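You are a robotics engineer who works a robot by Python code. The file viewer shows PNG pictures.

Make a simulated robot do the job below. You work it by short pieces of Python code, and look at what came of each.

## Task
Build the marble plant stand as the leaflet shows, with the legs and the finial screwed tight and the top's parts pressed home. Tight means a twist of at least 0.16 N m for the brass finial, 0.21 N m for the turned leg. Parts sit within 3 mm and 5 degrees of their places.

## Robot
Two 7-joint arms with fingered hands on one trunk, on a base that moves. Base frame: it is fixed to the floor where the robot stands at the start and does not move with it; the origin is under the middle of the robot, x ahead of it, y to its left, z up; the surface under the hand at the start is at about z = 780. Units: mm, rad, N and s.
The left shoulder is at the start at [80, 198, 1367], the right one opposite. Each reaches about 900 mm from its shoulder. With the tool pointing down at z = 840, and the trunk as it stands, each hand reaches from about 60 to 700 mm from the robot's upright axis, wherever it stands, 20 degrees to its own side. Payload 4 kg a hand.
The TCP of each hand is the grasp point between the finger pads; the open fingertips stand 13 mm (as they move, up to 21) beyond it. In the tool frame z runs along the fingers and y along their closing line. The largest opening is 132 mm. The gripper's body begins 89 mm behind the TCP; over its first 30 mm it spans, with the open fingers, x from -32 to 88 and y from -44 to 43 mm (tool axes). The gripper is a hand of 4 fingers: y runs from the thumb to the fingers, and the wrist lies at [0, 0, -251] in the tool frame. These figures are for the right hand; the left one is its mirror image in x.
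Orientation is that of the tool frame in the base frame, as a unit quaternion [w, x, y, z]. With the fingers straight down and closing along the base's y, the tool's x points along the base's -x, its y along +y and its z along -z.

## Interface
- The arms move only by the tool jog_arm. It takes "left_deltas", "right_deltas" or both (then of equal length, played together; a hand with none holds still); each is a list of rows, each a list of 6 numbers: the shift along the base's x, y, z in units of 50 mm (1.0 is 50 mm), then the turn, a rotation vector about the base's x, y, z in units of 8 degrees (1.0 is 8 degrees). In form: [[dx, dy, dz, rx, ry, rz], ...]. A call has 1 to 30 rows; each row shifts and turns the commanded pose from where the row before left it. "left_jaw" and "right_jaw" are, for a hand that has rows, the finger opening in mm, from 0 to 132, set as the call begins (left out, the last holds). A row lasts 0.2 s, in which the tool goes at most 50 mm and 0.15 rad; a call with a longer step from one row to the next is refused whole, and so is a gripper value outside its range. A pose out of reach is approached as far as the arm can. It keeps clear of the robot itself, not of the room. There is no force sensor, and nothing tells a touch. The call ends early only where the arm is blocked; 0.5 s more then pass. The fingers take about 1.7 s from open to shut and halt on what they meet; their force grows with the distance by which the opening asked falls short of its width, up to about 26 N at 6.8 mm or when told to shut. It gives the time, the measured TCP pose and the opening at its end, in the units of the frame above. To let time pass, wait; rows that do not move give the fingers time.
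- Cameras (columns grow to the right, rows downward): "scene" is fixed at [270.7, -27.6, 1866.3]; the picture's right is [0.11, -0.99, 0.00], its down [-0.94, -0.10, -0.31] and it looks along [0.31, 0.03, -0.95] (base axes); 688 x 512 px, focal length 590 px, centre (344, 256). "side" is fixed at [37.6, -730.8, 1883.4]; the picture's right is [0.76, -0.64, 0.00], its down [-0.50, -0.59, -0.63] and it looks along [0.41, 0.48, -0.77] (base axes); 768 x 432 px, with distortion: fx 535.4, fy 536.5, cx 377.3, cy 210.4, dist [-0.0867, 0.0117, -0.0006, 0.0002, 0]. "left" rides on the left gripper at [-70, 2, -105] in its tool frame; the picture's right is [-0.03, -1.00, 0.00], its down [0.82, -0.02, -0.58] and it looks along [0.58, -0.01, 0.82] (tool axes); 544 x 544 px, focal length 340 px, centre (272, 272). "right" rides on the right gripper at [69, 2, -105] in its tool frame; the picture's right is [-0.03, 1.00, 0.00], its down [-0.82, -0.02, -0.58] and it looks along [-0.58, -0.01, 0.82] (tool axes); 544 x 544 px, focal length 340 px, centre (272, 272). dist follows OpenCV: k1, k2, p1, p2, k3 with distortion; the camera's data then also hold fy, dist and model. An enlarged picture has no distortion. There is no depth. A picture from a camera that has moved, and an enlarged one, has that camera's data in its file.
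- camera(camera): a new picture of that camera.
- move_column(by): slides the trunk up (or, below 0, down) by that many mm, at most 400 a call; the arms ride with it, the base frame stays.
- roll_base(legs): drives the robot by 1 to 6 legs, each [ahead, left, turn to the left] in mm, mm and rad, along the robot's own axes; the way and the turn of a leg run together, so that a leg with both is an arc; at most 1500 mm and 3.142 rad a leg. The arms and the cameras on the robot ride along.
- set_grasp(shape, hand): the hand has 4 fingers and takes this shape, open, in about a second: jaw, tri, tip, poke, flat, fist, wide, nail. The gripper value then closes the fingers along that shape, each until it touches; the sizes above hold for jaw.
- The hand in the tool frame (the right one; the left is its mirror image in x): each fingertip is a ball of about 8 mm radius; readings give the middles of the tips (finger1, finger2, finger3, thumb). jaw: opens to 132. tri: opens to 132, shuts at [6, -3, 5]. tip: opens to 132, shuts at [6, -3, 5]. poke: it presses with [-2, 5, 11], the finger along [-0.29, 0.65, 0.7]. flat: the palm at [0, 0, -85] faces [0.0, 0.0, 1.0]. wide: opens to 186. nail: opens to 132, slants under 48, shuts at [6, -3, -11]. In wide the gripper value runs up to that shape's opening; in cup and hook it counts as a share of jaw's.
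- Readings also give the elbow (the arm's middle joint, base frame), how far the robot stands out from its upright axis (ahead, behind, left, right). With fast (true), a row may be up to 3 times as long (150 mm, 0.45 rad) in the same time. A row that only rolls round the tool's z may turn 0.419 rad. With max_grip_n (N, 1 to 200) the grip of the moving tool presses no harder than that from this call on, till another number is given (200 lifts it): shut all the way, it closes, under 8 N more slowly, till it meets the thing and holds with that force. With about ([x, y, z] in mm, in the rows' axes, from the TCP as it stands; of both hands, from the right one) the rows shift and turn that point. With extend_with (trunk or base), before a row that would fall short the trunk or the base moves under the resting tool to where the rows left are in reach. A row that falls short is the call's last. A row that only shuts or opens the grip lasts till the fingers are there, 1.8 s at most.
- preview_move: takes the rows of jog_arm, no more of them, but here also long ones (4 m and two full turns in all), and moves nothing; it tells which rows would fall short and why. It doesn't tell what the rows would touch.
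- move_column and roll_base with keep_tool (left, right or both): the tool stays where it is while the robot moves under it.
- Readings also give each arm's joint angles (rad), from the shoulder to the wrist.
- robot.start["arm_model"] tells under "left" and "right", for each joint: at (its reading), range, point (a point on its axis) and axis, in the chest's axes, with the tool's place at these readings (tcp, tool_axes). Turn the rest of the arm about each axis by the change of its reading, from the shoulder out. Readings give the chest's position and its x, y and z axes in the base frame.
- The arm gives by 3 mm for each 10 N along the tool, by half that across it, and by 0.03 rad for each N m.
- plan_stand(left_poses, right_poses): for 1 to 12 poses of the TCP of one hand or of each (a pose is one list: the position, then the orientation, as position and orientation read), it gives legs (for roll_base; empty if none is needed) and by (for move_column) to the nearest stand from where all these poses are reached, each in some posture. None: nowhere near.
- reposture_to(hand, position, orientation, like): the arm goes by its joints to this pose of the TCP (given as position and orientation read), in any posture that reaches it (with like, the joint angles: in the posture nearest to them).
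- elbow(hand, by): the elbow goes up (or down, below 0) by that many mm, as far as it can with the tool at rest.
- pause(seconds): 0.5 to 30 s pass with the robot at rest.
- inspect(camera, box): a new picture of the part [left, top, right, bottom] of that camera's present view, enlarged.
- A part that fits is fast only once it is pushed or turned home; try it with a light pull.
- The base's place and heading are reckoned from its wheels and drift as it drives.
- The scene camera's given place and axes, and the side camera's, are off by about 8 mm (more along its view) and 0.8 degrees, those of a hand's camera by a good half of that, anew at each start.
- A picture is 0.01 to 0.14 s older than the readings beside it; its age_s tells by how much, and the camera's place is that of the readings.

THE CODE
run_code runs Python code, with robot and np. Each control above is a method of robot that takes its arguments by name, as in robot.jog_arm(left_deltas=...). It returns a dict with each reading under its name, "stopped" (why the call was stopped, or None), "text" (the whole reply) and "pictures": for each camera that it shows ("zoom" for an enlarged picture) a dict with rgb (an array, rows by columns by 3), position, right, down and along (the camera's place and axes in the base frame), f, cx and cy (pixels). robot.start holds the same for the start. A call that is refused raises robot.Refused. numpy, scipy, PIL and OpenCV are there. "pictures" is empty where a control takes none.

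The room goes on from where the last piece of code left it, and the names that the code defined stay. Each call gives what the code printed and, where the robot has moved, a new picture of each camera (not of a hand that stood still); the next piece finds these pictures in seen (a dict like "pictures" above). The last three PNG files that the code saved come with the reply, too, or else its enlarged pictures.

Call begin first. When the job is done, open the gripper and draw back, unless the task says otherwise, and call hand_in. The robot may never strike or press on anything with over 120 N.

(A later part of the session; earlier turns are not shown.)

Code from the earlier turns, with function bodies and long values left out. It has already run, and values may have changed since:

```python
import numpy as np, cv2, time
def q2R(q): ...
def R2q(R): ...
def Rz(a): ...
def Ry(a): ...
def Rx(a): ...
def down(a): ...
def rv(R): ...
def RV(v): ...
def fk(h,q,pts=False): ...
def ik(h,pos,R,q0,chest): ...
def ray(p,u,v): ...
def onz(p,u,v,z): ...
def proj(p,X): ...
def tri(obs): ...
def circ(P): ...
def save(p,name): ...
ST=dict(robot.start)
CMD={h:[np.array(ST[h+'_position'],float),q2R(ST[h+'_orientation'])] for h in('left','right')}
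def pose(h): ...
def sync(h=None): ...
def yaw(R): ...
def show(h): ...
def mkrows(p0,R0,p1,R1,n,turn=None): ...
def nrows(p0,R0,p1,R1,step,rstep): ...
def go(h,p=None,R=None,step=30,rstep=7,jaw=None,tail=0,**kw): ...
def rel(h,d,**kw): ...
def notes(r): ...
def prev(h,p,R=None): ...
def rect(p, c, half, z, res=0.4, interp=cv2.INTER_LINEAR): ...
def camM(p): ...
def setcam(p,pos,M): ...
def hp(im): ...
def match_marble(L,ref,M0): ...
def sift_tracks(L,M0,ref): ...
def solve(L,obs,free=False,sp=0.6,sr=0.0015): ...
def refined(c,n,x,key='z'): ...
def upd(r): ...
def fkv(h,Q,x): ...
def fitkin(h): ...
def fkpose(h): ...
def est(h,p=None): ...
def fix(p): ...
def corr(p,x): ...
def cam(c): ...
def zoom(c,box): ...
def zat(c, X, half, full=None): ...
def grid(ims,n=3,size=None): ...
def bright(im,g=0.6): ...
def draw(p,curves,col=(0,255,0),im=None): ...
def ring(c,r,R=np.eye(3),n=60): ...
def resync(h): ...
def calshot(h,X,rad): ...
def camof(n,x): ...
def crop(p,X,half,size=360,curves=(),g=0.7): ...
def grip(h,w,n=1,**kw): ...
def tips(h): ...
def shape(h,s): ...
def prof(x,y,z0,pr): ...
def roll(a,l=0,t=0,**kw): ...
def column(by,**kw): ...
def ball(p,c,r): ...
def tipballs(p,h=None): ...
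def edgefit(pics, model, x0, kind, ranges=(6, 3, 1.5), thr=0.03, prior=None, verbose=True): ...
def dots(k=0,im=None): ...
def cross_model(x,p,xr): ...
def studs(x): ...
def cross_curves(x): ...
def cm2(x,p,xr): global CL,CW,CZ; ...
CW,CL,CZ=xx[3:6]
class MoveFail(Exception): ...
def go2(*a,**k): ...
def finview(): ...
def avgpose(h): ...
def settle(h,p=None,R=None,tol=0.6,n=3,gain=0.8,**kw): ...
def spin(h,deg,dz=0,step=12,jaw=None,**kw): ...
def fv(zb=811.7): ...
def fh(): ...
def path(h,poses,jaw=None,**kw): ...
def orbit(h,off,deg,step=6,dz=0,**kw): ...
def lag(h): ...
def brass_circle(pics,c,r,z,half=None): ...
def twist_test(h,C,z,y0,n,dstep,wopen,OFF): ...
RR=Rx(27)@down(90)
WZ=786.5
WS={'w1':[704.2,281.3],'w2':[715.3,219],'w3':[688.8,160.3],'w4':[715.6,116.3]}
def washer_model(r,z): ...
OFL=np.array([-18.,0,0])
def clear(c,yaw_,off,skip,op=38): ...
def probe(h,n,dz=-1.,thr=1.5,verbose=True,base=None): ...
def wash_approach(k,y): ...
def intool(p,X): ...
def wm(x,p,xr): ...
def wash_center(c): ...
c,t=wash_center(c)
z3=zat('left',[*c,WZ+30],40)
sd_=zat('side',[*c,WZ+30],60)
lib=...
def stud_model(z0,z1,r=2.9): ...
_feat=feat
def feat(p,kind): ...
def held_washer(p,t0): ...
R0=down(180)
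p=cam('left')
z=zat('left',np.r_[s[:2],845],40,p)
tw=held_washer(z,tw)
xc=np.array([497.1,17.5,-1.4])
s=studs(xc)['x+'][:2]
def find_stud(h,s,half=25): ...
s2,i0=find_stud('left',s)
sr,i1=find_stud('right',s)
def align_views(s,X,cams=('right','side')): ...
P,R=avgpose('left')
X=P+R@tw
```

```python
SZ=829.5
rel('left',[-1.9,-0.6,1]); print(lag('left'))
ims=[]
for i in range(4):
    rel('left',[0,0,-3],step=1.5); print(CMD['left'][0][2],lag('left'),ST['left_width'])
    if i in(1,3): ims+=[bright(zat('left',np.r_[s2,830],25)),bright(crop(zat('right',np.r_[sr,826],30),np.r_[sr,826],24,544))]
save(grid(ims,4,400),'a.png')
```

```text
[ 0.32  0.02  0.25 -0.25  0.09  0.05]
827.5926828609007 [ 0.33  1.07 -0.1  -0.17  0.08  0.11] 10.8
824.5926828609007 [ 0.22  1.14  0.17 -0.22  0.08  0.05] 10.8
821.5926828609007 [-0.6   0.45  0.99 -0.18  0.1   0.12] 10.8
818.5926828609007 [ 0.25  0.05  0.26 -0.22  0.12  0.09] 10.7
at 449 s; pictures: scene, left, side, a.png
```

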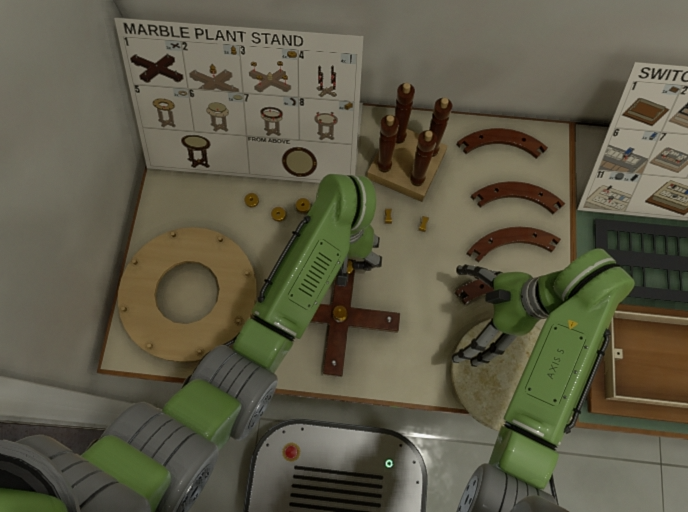

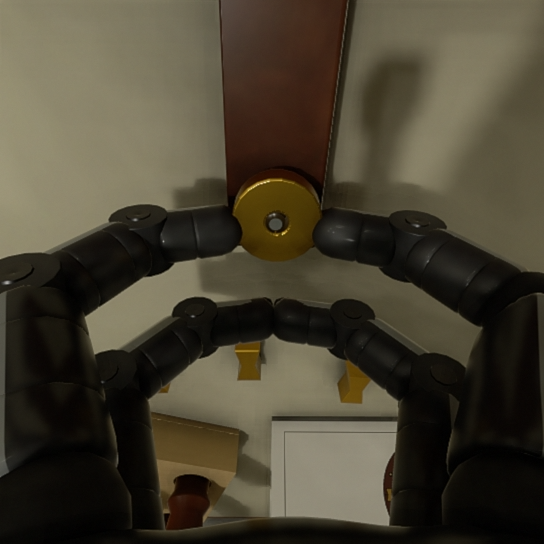

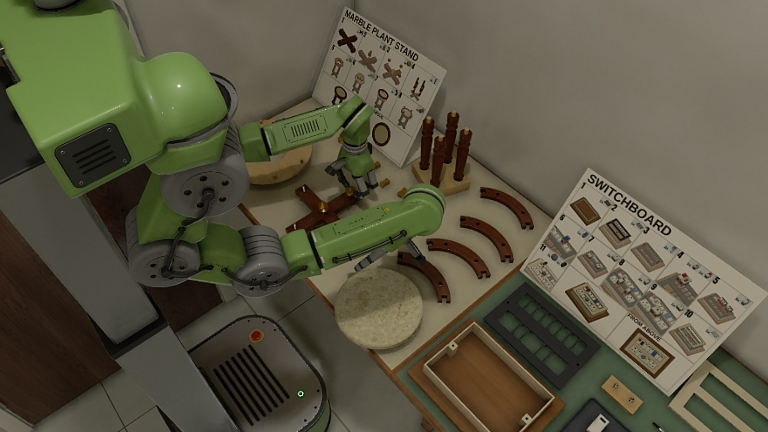

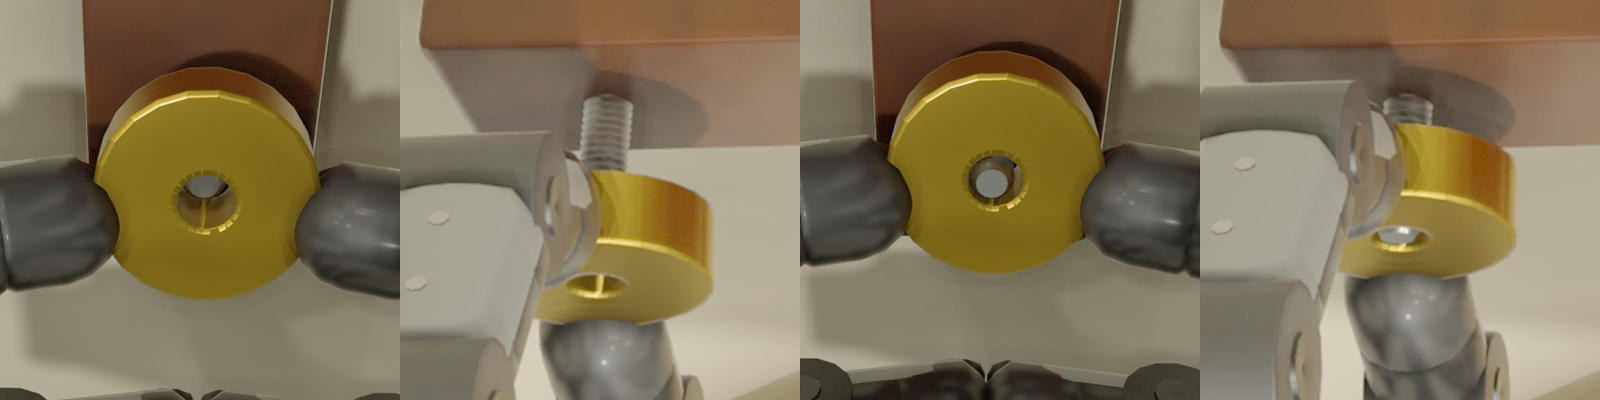

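```python
rel('left',[0,0,-6],step=2); probe('left',5,thr=1.2)
grip('left',38,n=2,max_grip_n=200); rel('left',[0,0,40],step=10)
i0=bright(crop(zat('right',np.r_[sr,822],30),np.r_[sr,822],24,440))
def pick_washer(k,y):
    go('left',np.r_[CMD['left'][0][:2],880],None); R0=down(y); go('left',np.r_[WS[k],880]-R0@OFL,R0)
    c=wash_approach(k,y)
    settle('left',np.r_[c,783]-R0@OFL,None,step=10)
    c,t=wash_center(c); d=R0@np.r_[t[0]+18,t[1],0]; rel('left',[d[0],d[1],0])
    rel('left',[0,0,-5],step=3); probe('left',4,thr=1.3); c,t=wash_center(c)
    grip('left',0,n=8,max_grip_n=5); print(ST['left_width'],tips('left').tolist(),lag('left'))
    rel('left',[0,0,32],step=8); print(ST['left_width'],tips('left').tolist())
    z=zat('left',[*c,WZ+30],40); tw=held_washer(z,np.array([-18.5,0,-9.9])); print('tw',tw)
    return tw,draw(z,[ring(z['P']+z['R']@tw,3.5)],im=dots())
OB={'w2':(WS['w2'],13.7,8),'w3':(WS['w3'],13.7,8),'w4':(WS['w4'],13.7,8),'k1':(np.array([718,71.]),15,15),'ring':(np.array([512,304.]),130,30)}
print([(y,round(clear(WS['w2'],y,OFL,'w2'))) for y in range(140,200,5)])
tw,i1=pick_washer('w2',172)
save(grid([i0,i1],2,440),'a.png')
```

```text
probe cmd z 808.6 [0.4 0.9 0.6 1.3]
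[(140, -13), (145, -11), (150, -8), (155, -6), (160, -3), (165, -2), (170, 0), (175, 2), (180, 5), (185, 9), (190, 5), (195, 1)]
fit [716.4  219.12] n [48] of 48 med 0.31 inl 0.58
in tool [-17.67   0.36  -4.26]
probe cmd z 775.0 [0.3 1.3 1.8]
in tool [-18.57   0.15  -9.76]
12.4 [[-18.5, 19.9, -10.4], [17.6, 5.9, -10.8], [18.3, -6.2, -10.9], [-17.8, -18.2, -11.5]] [ 0.47  1.25  0.97  0.04 -0.25  0.12]
10.1 [[-18.5, 19.9, -10.4], [17.6, 5.9, -10.8], [18.1, -7.3, -10.4], [-18.1, -18.1, -10.0]]
fit [714.42 219.89] n [38] of 48 med 0.06 inl 0.92
tw [-20.41   0.58  -9.91]
at 474 s; pictures: scene, left, side, a.png
```

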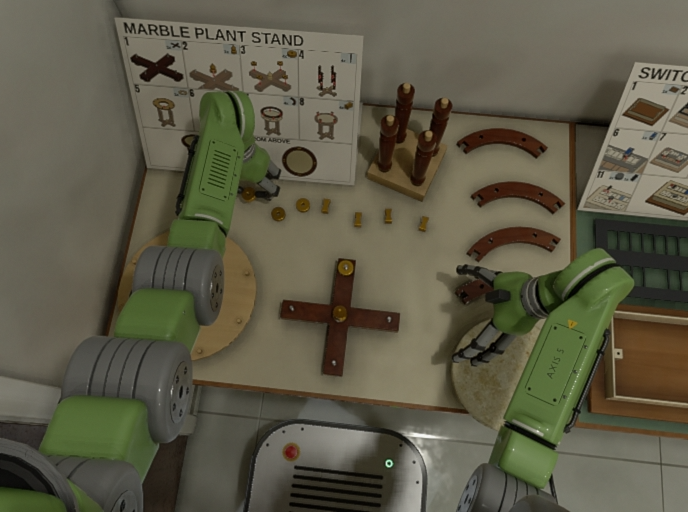

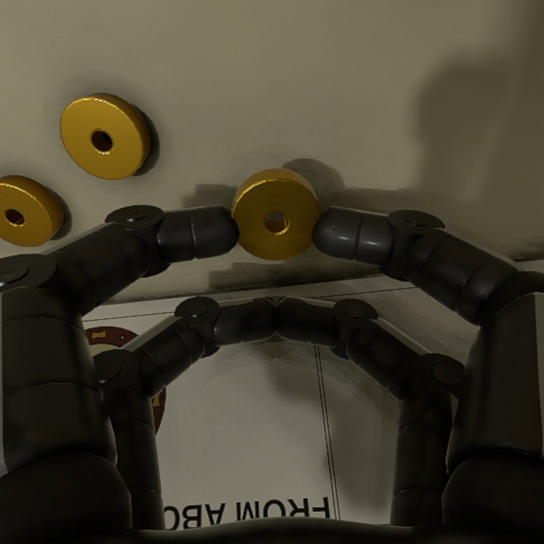

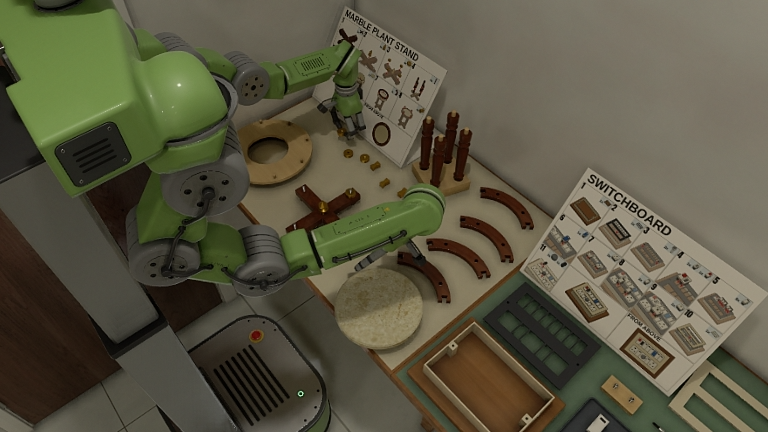

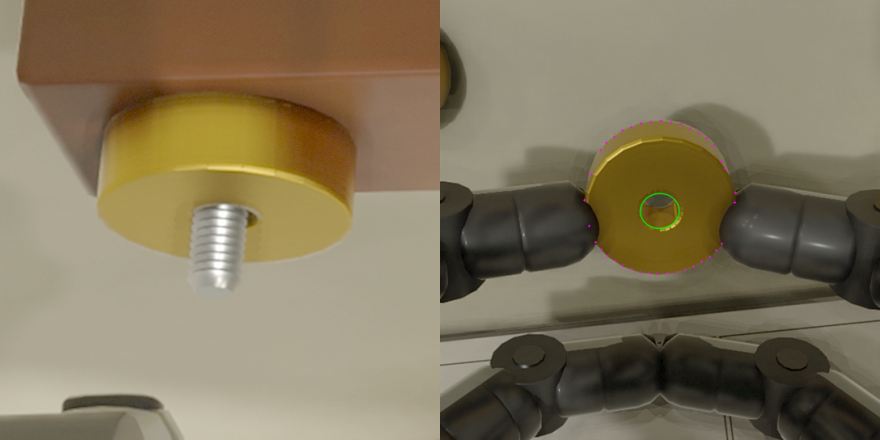

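```python
def find_stud(h,s,half=25):
    z=zat(h,np.r_[s,822],half); s2=edgefit([z],stud_model(815,SZ-1.2),s,'-red',ranges=(5,2,.8),prior=[8,8]); return s2,draw(z,[ring([*s2,SZ],2.3),ring([*s2,CZ],3)],im=dots())
def hover_washer(key,y,tw):
    R0=down(y); s=studs(xc)[key][:2]+[2.5,1.5]; fw=R0@[1,0,0]
    go('left',np.r_[CMD['left'][0][:2],890],None)
    go('left',np.r_[s,890]-R0@tw+22*fw,R0); settle('left',np.r_[s,858]-R0@tw+22*fw,R0)
    s1,i0=find_stud('left',s)
    rel('left',-2*fw+[0,0,-8]); s2,i0=find_stud('left',s1); s=(s1+s2)/2
    z=zat('left',CMD['left'][0]+R0@tw,30); tw=held_washer(z,tw)
    settle('left',np.r_[s,SZ+8+3]-R0@tw,R0,step=8,tol=.4)
    return s,tw,i0
def lower_washer(s,tw,n=3):
    ims=[]
    for i in range(n):
        rel('left',[0,0,-3],step=1.5); l=lag('left'); print(round(CMD['left'][0][2],1),l,ST['left_width'])
        if l[2]>1.8: break
    z=zat('left',CMD['left'][0]+CMD['left'][1]@tw,22); print(held_washer(z,tw)-tw)
    return [bright(z),bright(crop(zat('right',np.r_[s-[3,2],826],30),np.r_[s-[3,2],826],24,544))]
s,tw,i0=hover_washer('y-',180,tw)
X=avgpose('left'); X=X[0]+X[1]@tw; print(s,X)
save(grid([i0]+align_views(s,X),3,440),'a.png')
```

```text
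fit [497.6  -69.88] n [25] of 25 med 0.15 inl 1.00
fit [496.96 -70.11] n [25] of 25 med 0.11 inl 1.00
fit [515.05 -68.2 ] n [41] of 48 med 0.12 inl 0.95
[497.28 -69.99] [496.8  -69.01 839.96]
at 485 s; pictures: scene, left, side, a.png
```

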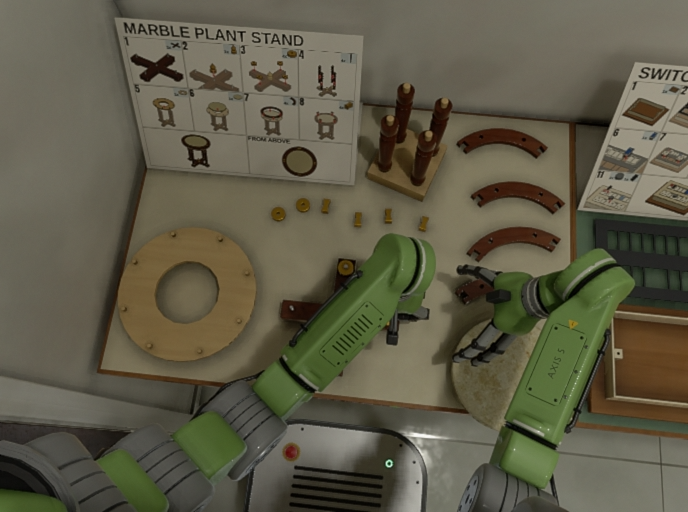

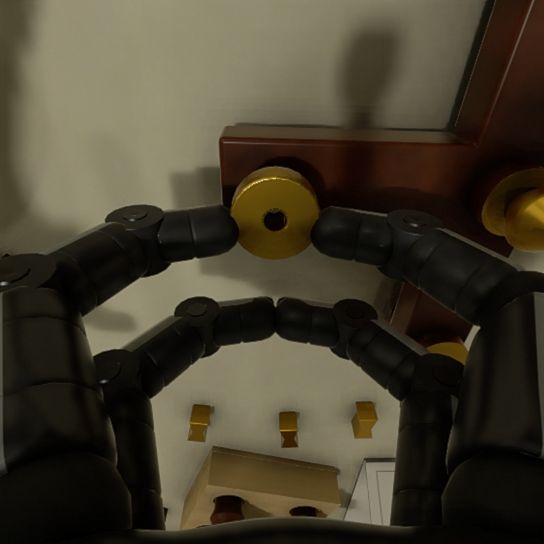

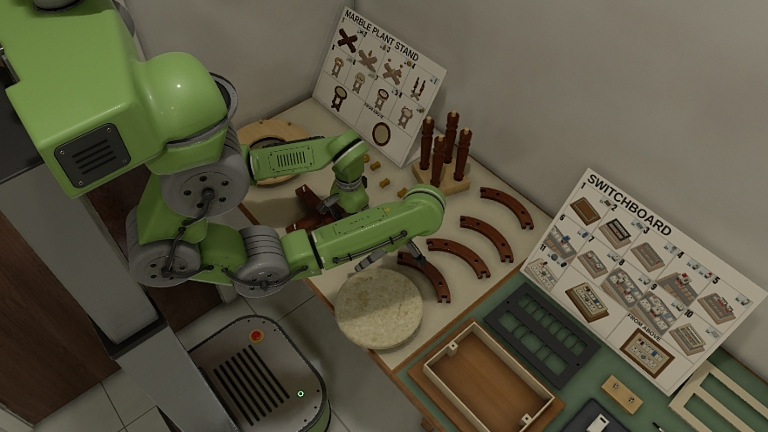

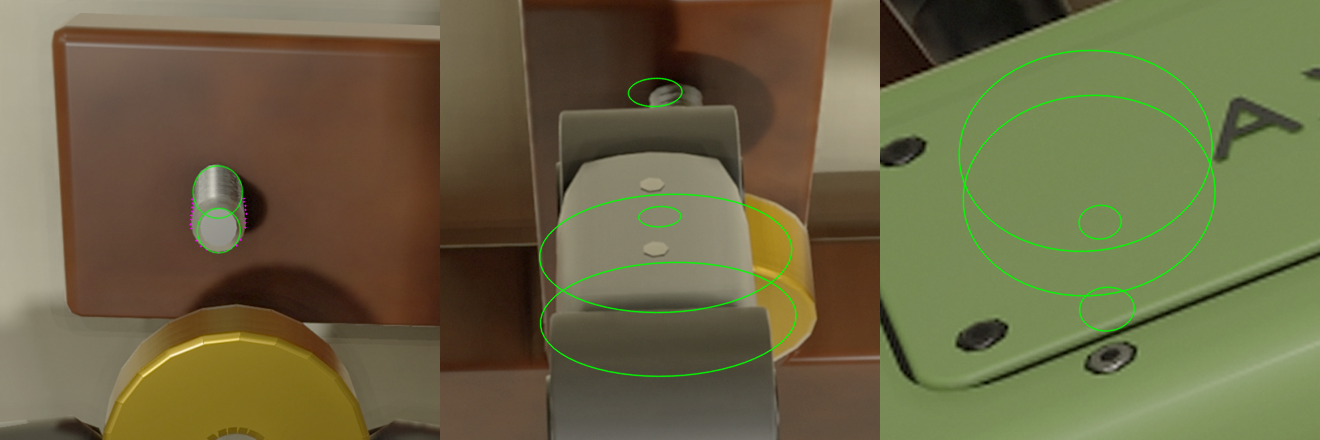

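```python
rel('left',[0.4,-0.6,0])
ims=lower_washer(s,tw); save(grid(ims,2,440),'a.png')
```

```text
827.6 [-0.72  0.82  0.58  0.17 -0.31 -0.17] 10.2
824.6 [-1.09  1.09  1.1   0.21 -0.3  -0.21] 10.2
821.6 [ 0.12  0.86  1.28  0.2  -0.34 -0.2 ] 10.2
fit [497.55 -70.05] n [43] of 48 med 0.10 inl 0.93
[-0.18  0.36 -0.  ]
at 487 s; pictures: scene, left, side, a.png
```

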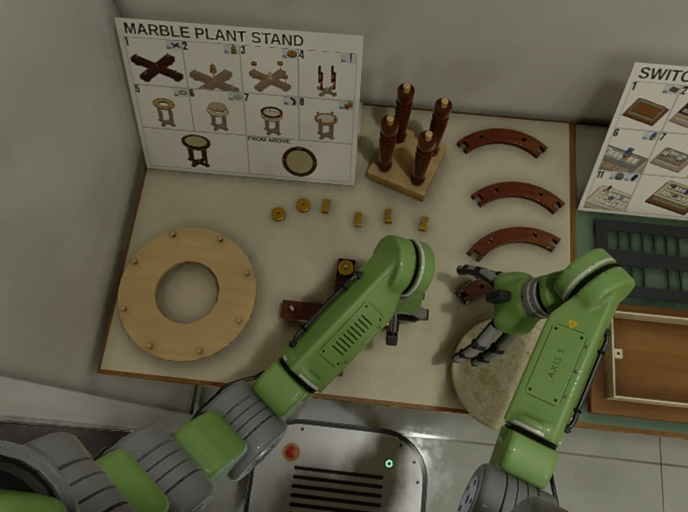

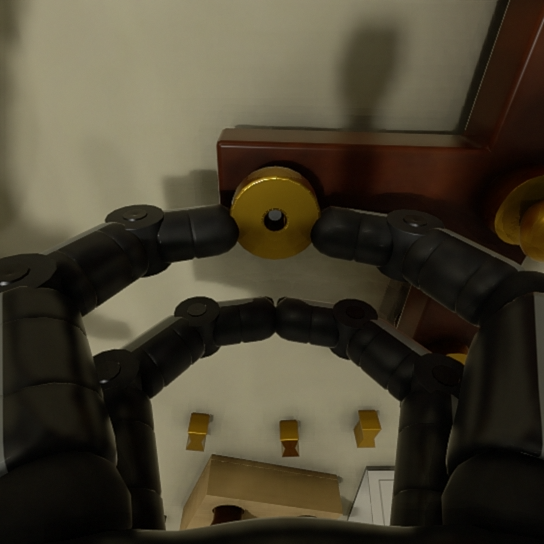

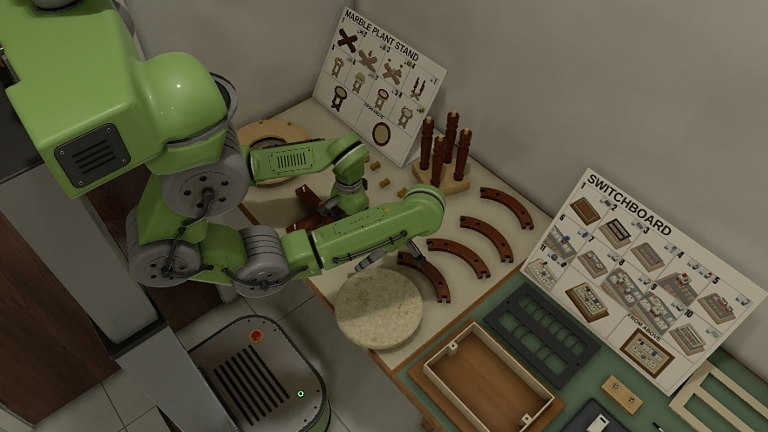

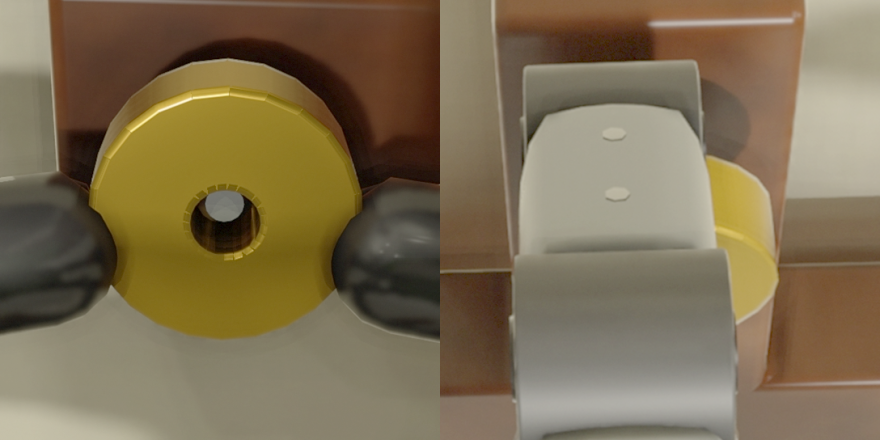

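```python
def finish_washer():
    go('left',np.r_[CMD['left'][0][:2],812.5],None,step=2); b=lag('left')[2]; probe('left',5,thr=1.2,base=min(max(b,0),1))
    grip('left',38,n=2,max_grip_n=200); rel('left',[0,0,60],step=10)
finish_washer()
i0=bright(crop(zat('right',np.r_[s,822],30),np.r_[s,822],24,440))
OB.pop('w2')
print([(y,round(clear(WS['w3'],y,OFL,'w3'))) for y in range(-60,330,15)])
OB.pop('w3')
print([(y,round(clear(WS['w4'],y,OFL,'w4'))) for y in range(-60,330,15)])
print([(y,round(clear(WS['w4'],y,-OFL,'w4'))) for y in range(-60,330,15)])
show('left'); save(i0,'a.png')
```

```text
probe cmd z 807.5 [1.2 0.5 0.  1.7 1.8]
[(-60, 27), (-45, 27), (-30, 21), (-15, 13), (0, 2), (15, -9), (30, -13), (45, -6), (60, -14), (75, -21), (90, -13), (105, -8), (120, -7), (135, -9), (150, -15), (165, -21), (180, -11), (195, -9), (210, -13), (225, -6), (240, 5), (255, 9), (270, 11), (285, 21), (300, 27), (315, 27)]
[(-60, 2), (-45, 11), (-30, 1), (-15, -10), (0, -22), (15, -14), (30, -10), (45, -20), (60, -20), (75, -15), (90, -13), (105, -14), (120, -18), (135, -22), (150, -13), (165, -10), (180, -22), (195, -14), (210, -9), (225, -14), (240, -16), (255, -12), (270, -5), (285, -3), (300, 2), (315, 11)]
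[(-60, -18), (-45, -22), (-30, -13), (-15, -10), (0, -22), (15, -14), (30, -9), (45, -14), (60, -16), (75, -12), (90, -5), (105, -3), (120, 2), (135, 11), (150, 1), (165, -10), (180, -22), (195, -14), (210, -10), (225, -20), (240, -20), (255, -15), (270, -13), (285, -14), (300, -18), (315, -22)]
left pos [517.5 -67.9 867.1] yaw 179.9 zax [0.004, -0.002, -1.0] err [-0.8   2.36 -0.4 ] rot err(deg) [-0.11 -0.23 -0.11] w 38.5 q [-0.668, 0.145, 0.265, 1.459, 2.25, 2.374, 1.346]
at 494 s; pictures: scene, left, side, a.png
```

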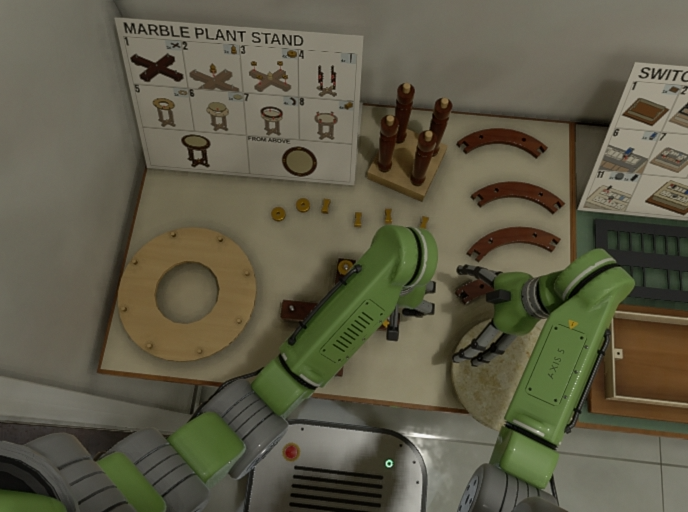

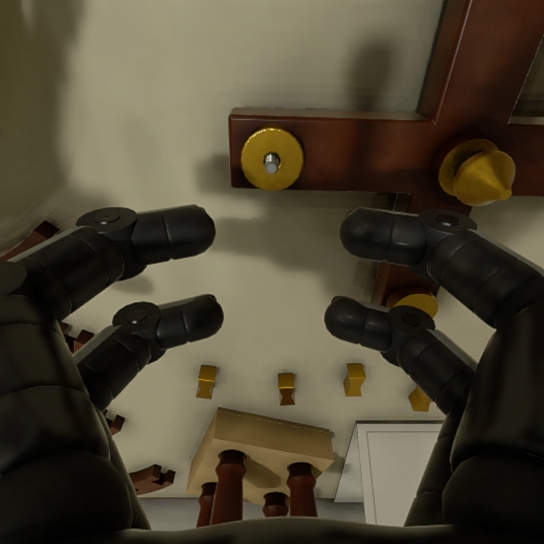

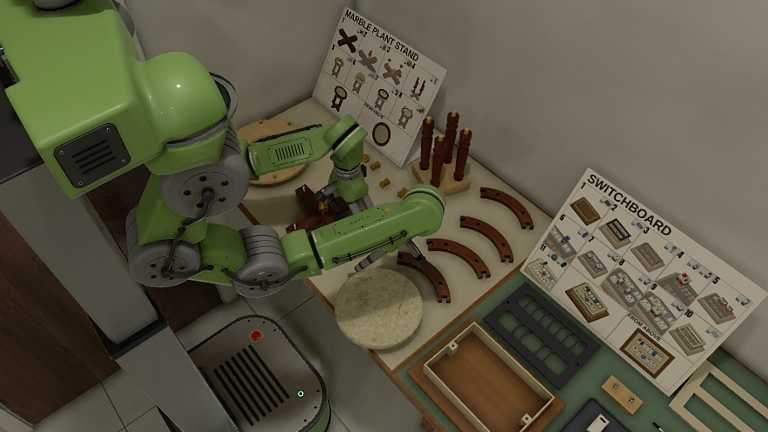

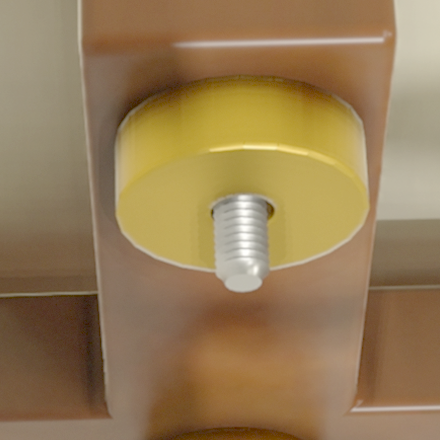

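```python
def pick_washer(k,y):
    go('left',np.r_[CMD['left'][0][:2],890],None); R0=down(y); go('left',np.r_[WS[k],890]-R0@OFL,R0)
    c=wash_approach(k,y)
    settle('left',np.r_[c,783]-R0@OFL,None,step=10)
    c,t=wash_center(c); d=R0@np.r_[t[0]-OFL[0],t[1],0]; rel('left',[d[0],d[1],0])
    rel('left',[0,0,-5],step=3); probe('left',4,thr=1.3); c,t=wash_center(c)
    grip('left',0,n=8,max_grip_n=5); print(ST['left_width'],tips('left').tolist(),lag('left'))
    rel('left',[0,0,32],step=8); print(ST['left_width'],tips('left').tolist())
    z=zat('left',[*c,WZ+30],40); tw=held_washer(z,np.array([OFL[0]-1,0,-9.9])); print('tw',tw)
    return tw,draw(z,[ring(z['P']+z['R']@tw,3.5)],im=dots())
tw,i1=pick_washer('w3',280)
T_=tips('left'); held=T_[0,1]-T_[3,1]>30
print('held',held)
if held:
    s,tw,i0=hover_washer('x-',180,tw)
    X=avgpose('left'); X=X[0]+X[1]@tw; print(s,X)
    save(grid([i1,i0]+align_views(s,X,('right',)),3,440),'a.png')
```

```text
fit [688.82 164.49] n [48] of 48 med 0.20 inl 0.79
in tool [-17.75  -0.12  -3.39]
probe cmd z 775.0 [0.2 1.2 2.1]
in tool [-18.4    0.29  -9.48]
11.6 [[-18.0, 18.9, -10.6], [18.0, 6.7, -10.8], [17.9, -5.6, -10.8], [-18.0, -17.8, -10.7]] [-0.94 -0.54  1.28  0.17  0.11 -0.12]
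10.1 [[-18.0, 18.9, -10.6], [18.0, 6.7, -10.8], [17.8, -5.2, -10.8], [-18.8, -17.7, -9.6]]
fit [689.03 163.36] n [38] of 48 med 0.06 inl 0.97
tw [-18.52   0.43  -9.9 ]
held True
fit [410.36  18.21] n [25] of 25 med 0.11 inl 0.78
fit [410.33  18.66] n [25] of 25 med 0.10 inl 0.78
fit [431.84  21.61] n [37] of 48 med 0.11 inl 0.89
[410.34  18.43] [410.92  17.96 839.36]
at 520 s; pictures: scene, left, side, a.png
```

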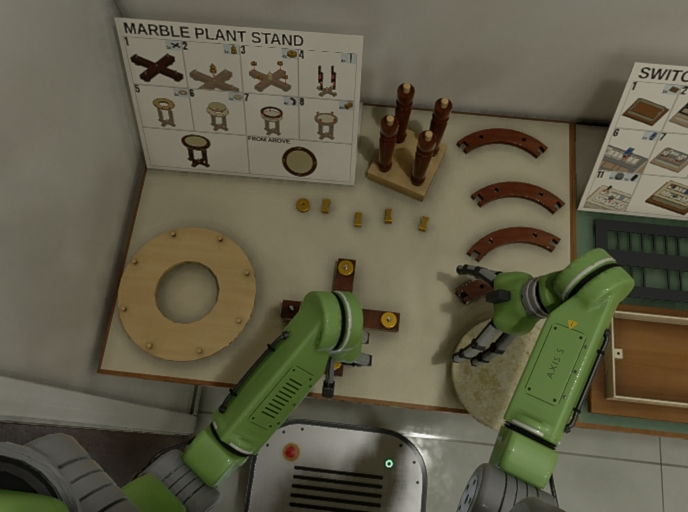

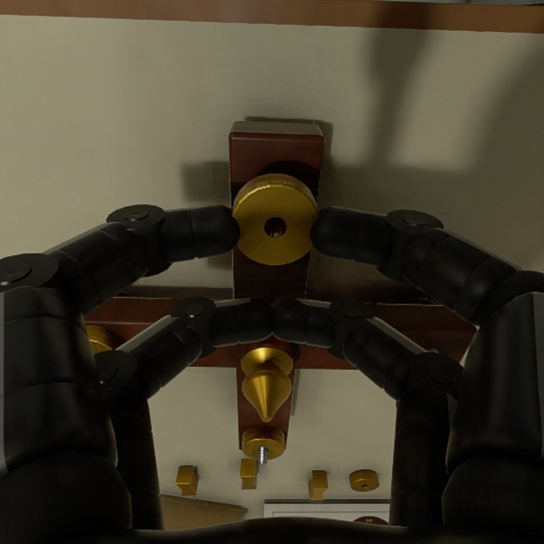

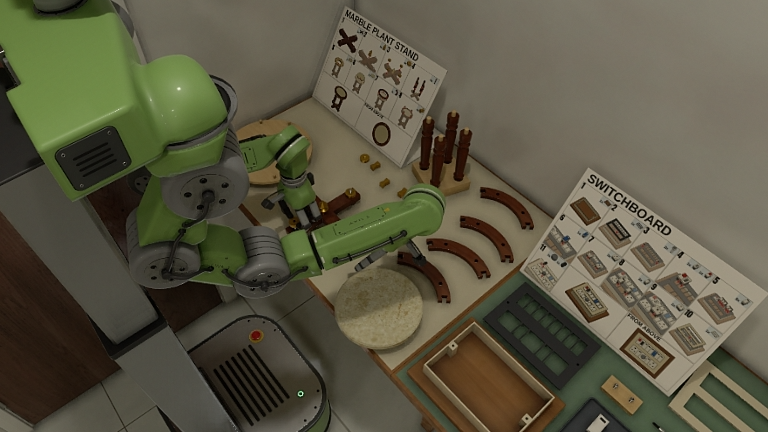

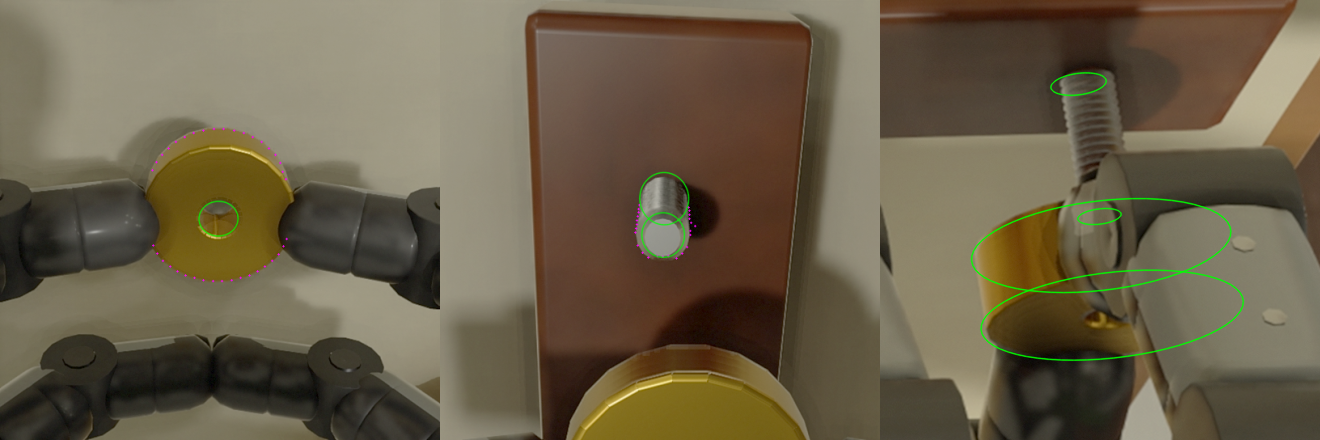

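```python
rel('left',[-1.0,0.3,0])
ims=lower_washer(s,tw); save(grid(ims,2,440),'a.png')
```

```text
827.6 [ 0.42 -1.43 -0.29  0.03 -0.28  0.29] 9.6
824.6 [ 0.16 -0.96  0.16  0.06 -0.2   0.2 ] 9.6
821.6 [ 0.47 -0.81 -0.43 -0.01 -0.2   0.31] 9.6
fit [409.84  18.05] n [39] of 48 med 0.10 inl 0.92
[ 0.06 -0.23  0.  ]
at 523 s; pictures: scene, left, side, a.png
```

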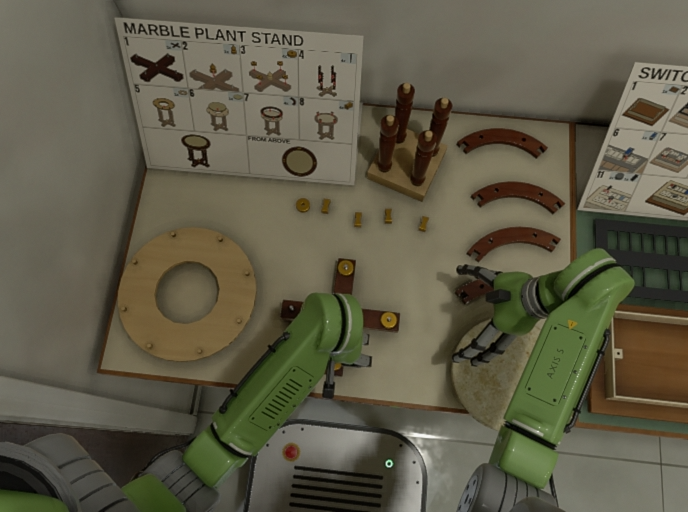

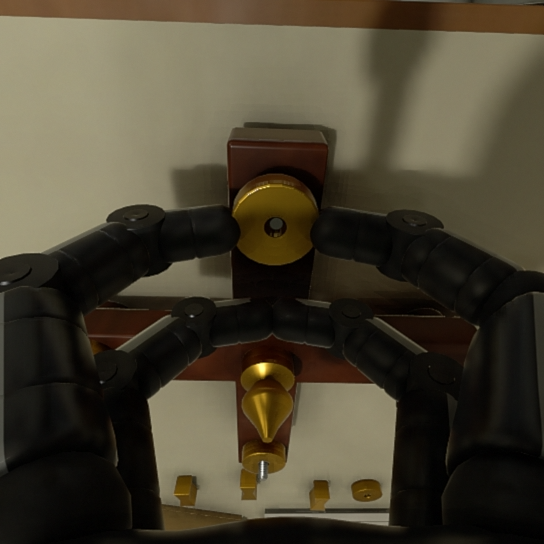

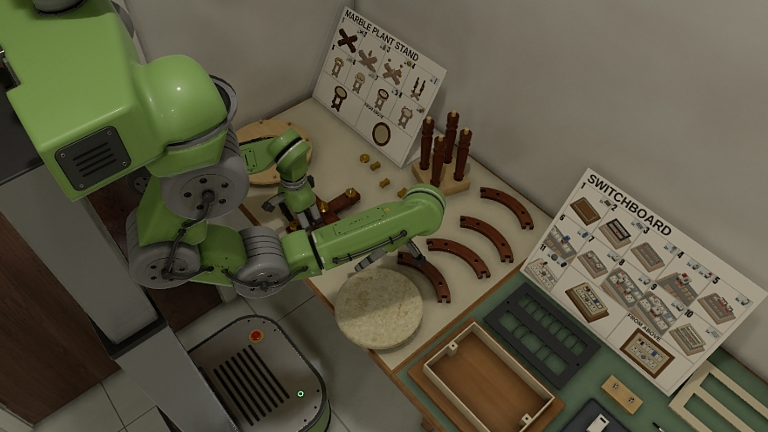

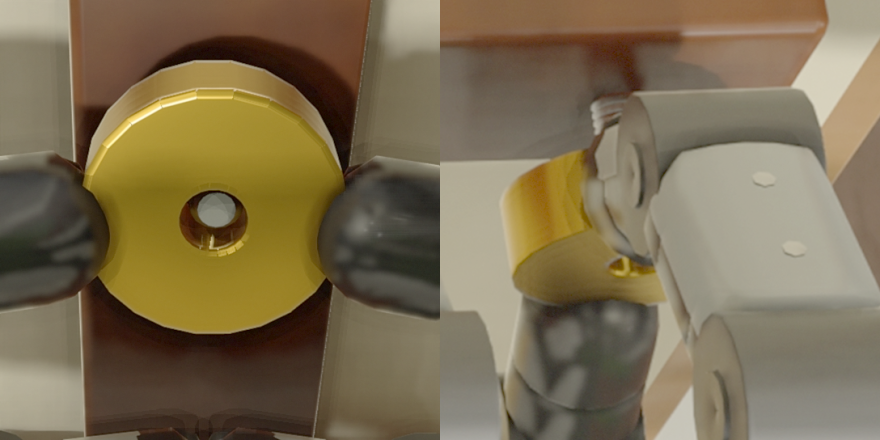

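```python
finish_washer()
OFL=np.array([18.,0,0])
tw,i1=pick_washer('w4',135)
T_=tips('left'); print('held',T_[1,1]-T_[2,1]>30); save(i1,'a.png')
```

```text
probe cmd z 808.5 [-0.3  0.1  0.8  1.5]
fit [716.12 114.99] n [47] of 48 med 0.34 inl 0.57
in tool [17.13  0.21 -3.48]
probe cmd z 774.0 [0.3 0.4 1.6 3.4]
in tool [17.38 -0.28 -9.05]
11.6 [[-17.9, 5.3, -11.3], [18.4, 21.0, -10.9], [17.8, -21.0, -10.9], [-18.1, -10.6, -11.0]] [ 0.28  0.03  2.54 -0.   -0.15  0.09]
0.2 [[-18.0, 5.7, -10.3], [18.2, 12.2, -11.2], [18.2, -11.7, -10.6], [-18.0, -6.1, -10.5]]
fit [713.62 116.27] n [5] of 48 med 0.03 inl 1.00
tw [16.26  0.87 -9.9 ]
held False
at 548 s; pictures: scene, left, side, a.png
```

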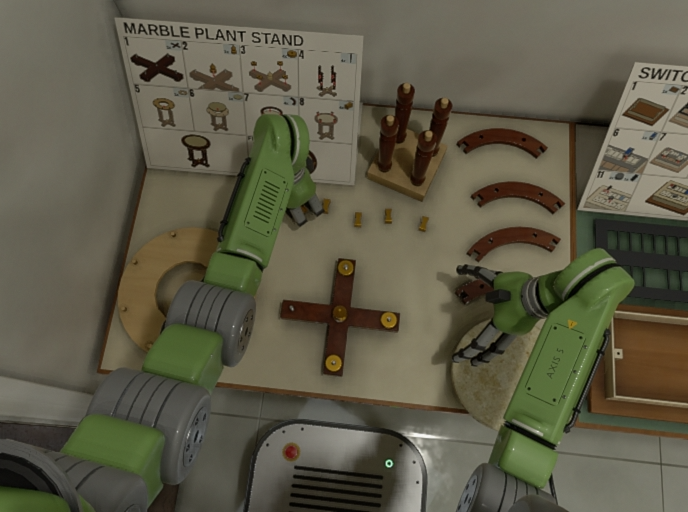

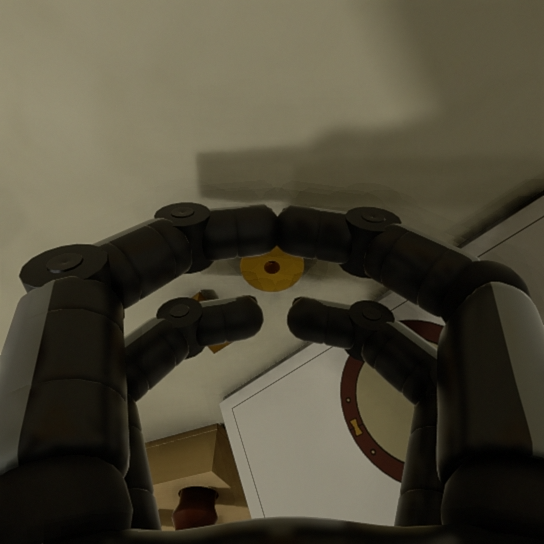

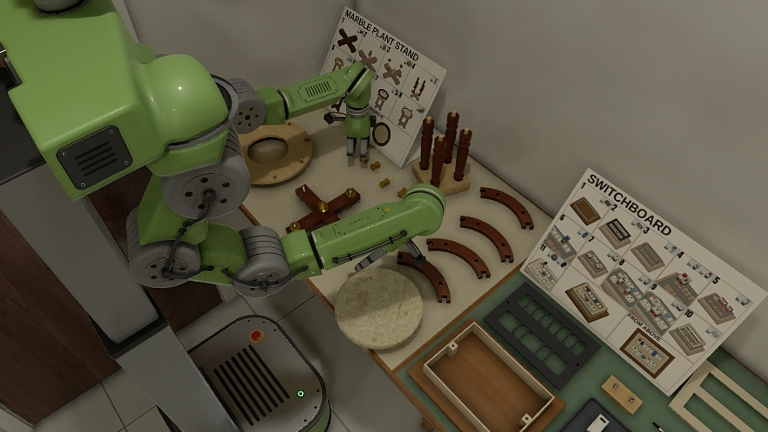

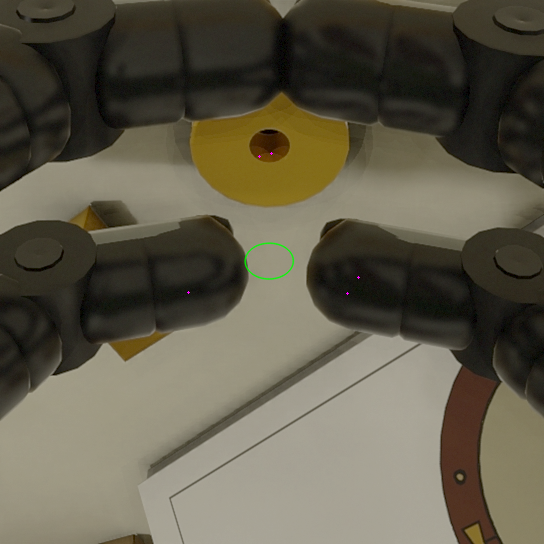

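```python
def close_wait(h,f,pair,lim,tries=5):
    for i in range(tries):
        grip(h,0,n=6,max_grip_n=f); T_=tips(h); g=T_[pair[0],1]-T_[pair[1],1]; print('gap',round(g,1),ST[h+'_width'],T_[:,1].tolist())
        if g<lim and i>0: break
    return g
grip('left',38,n=2,max_grip_n=200); R0=down(135); c=WS['w4']
settle('left',np.r_[c,783]-R0@OFL,None,step=10)
c,t=wash_center(c); d=R0@np.r_[t[0]-OFL[0],t[1],0]; rel('left',[d[0],d[1],0])
rel('left',[0,0,-5],step=3); probe('left',3,thr=1.3); c,t=wash_center(c)
close_wait('left',5,(1,2),39.5)
rel('left',[0,0,32],step=8); print(ST['left_width'],tips('left').tolist())
z=zat('left',[*c,WZ+30],40); tw=held_washer(z,np.array([OFL[0]-1,0,-9.9])); print('tw',tw)
save(draw(z,[ring(z['P']+z['R']@tw,3.5)],im=dots()),'a.png')
```

```text
in tool [15.59  0.15 -3.47]
probe cmd z 775.0 [0.5 1.3 1.9]
in tool [17.86  0.35 -9.63]
gap 41.6 14.0 [6.3, 21.0, -20.6, -12.1]
gap 39.3 9.4 [4.1, 20.6, -18.7, -8.3]
8.8 [[-17.8, 4.1, -11.0], [18.5, 20.6, -10.8], [18.3, -18.7, -11.0], [-17.7, -8.3, -10.9]]
fit [712.27 117.23] n [45] of 48 med 0.22 inl 0.98
tw [16.79  0.56 -9.9 ]
at 559 s; pictures: scene, left, side, a.png
```

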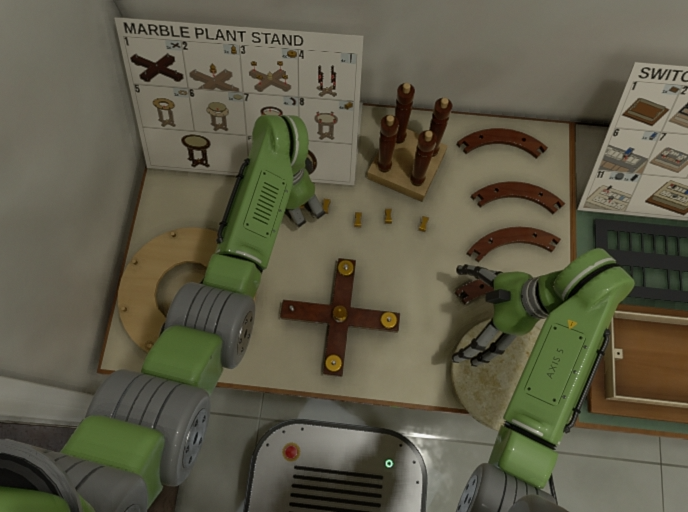

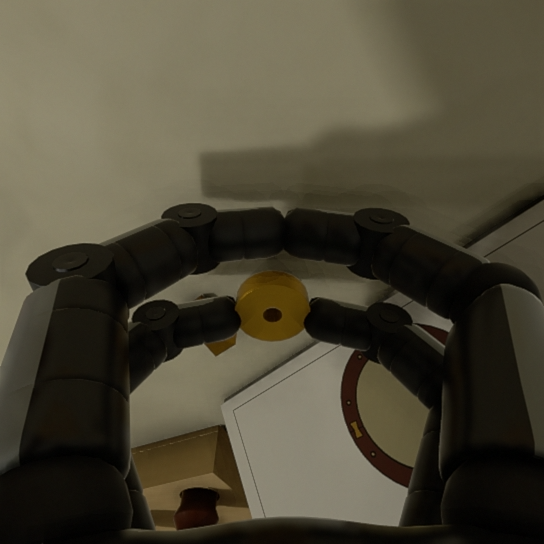

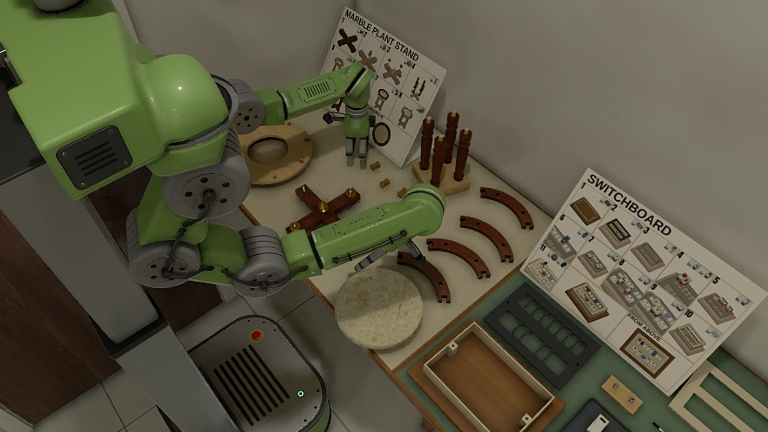

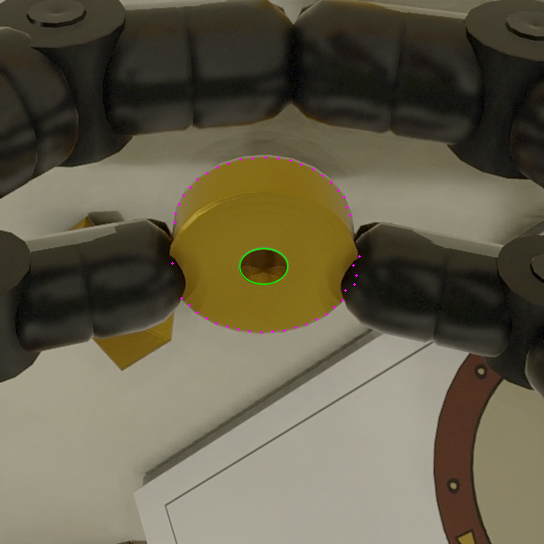

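```python
rel('right',[45,0,0])
def hover_washer(key,y,tw,shift=22):
    R0=down(y); s=studs(xc)[key][:2]+[1.5,0.]; fw=R0@[1,0,0]
    go('left',np.r_[CMD['left'][0][:2],890],None)
    go('left',np.r_[s,890]-R0@tw+shift*fw,R0); settle('left',np.r_[s,858]-R0@tw+shift*fw,R0)
    s1,i0=find_stud('left',s)
    rel('left',2*fw+[0,0,-8]); s2,i0=find_stud('left',s1); s=(s1+s2)/2
    z=zat('left',CMD['left'][0]+R0@tw,30); tw=held_washer(z,tw)
    settle('left',np.r_[s,SZ+8+4]-R0@tw,R0,step=8,tol=.4)
    return s,tw,i0
s,tw,i0=hover_washer('y+',180,tw,55)
X=avgpose('left'); X=X[0]+X[1]@tw; print(s,X)
save(grid([i0]+align_views(s,X),3,440),'a.png')
```

```text
fit [498.85 106.34] n [25] of 25 med 0.15 inl 1.00
fit [499.87 106.21] n [25] of 25 med 0.16 inl 1.00
fit [557.65 105.73] n [46] of 48 med 0.26 inl 0.96
[499.36 106.27] [499.18 106.15 841.94]
at 585 s; pictures: scene, right, left, side, a.png
```

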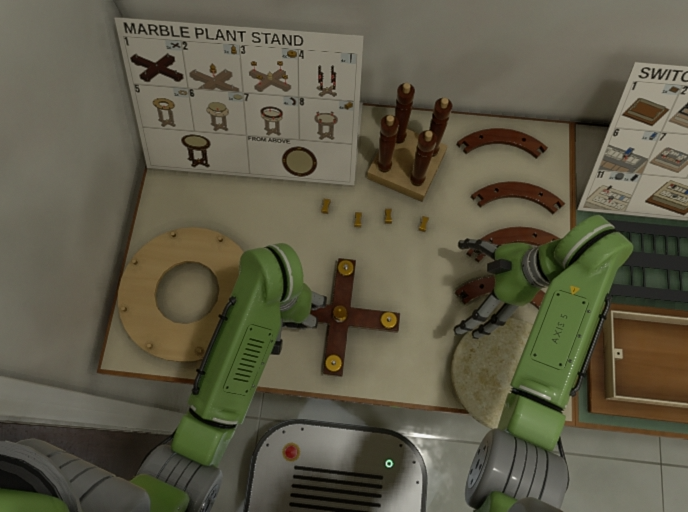

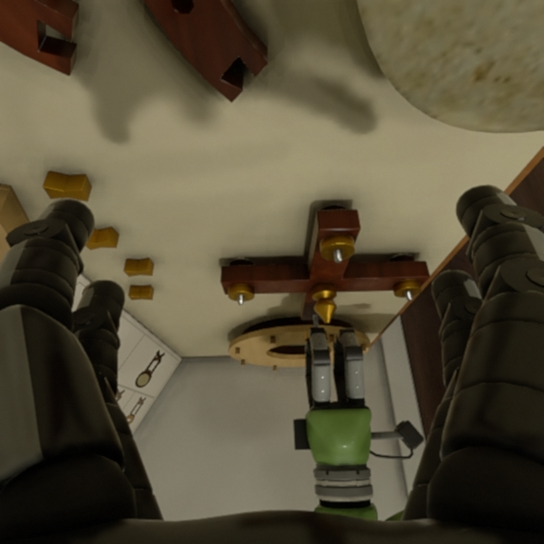

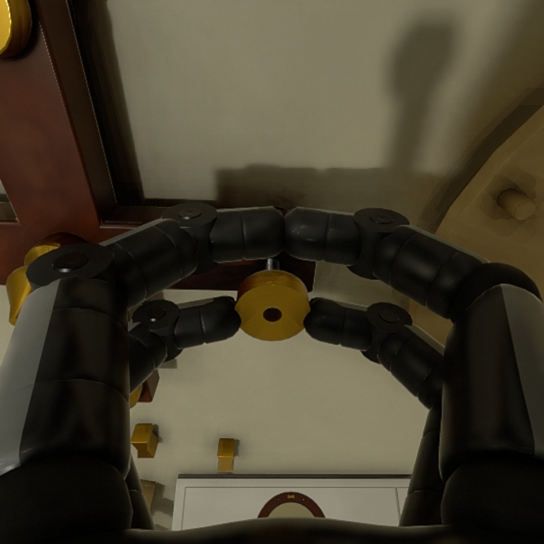

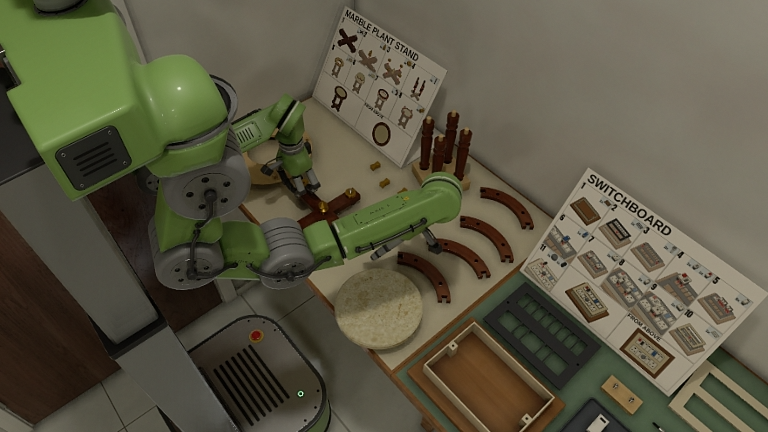

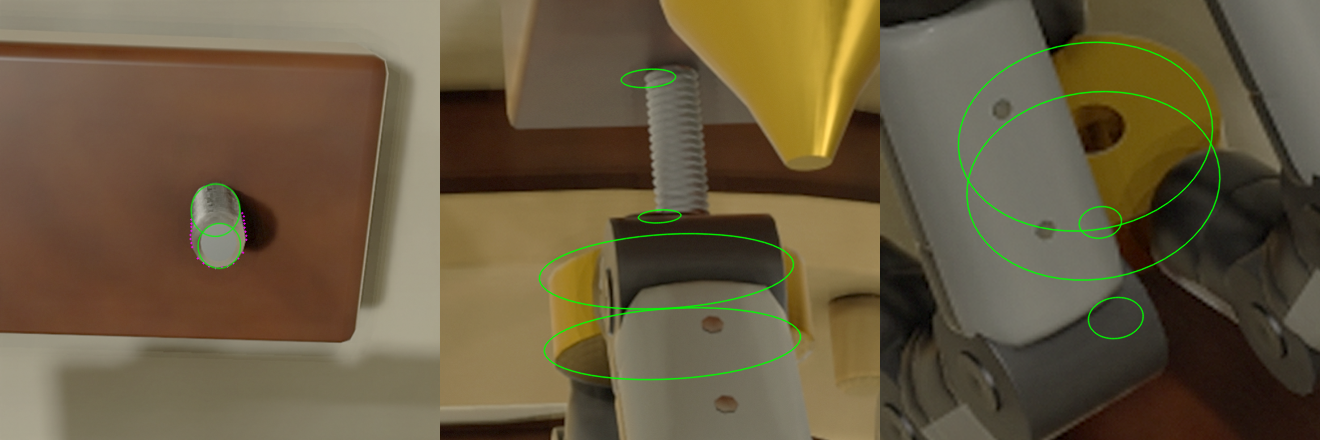

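```python
rel('left',[-1.2,0.1,-1])
ims=lower_washer(s,tw,4); save(grid(ims,2,440),'a.png')
```

```text
827.6 [-0.28 -1.11  0.8  -0.24  0.02 -0.13] 8.8
824.6 [-0.18 -0.09  0.03 -0.23  0.02 -0.07] 8.8
821.6 [ 1.41 -0.46  0.76 -0.28 -0.04 -0.07] 8.7
818.6 [ 0.75 -0.31  0.14 -0.27  0.02 -0.06] 8.7
fit [498.5  106.05] n [45] of 48 med 0.37 inl 0.78
[-0.41  0.05  0.  ]
at 596 s; pictures: scene, left, side, a.png
```

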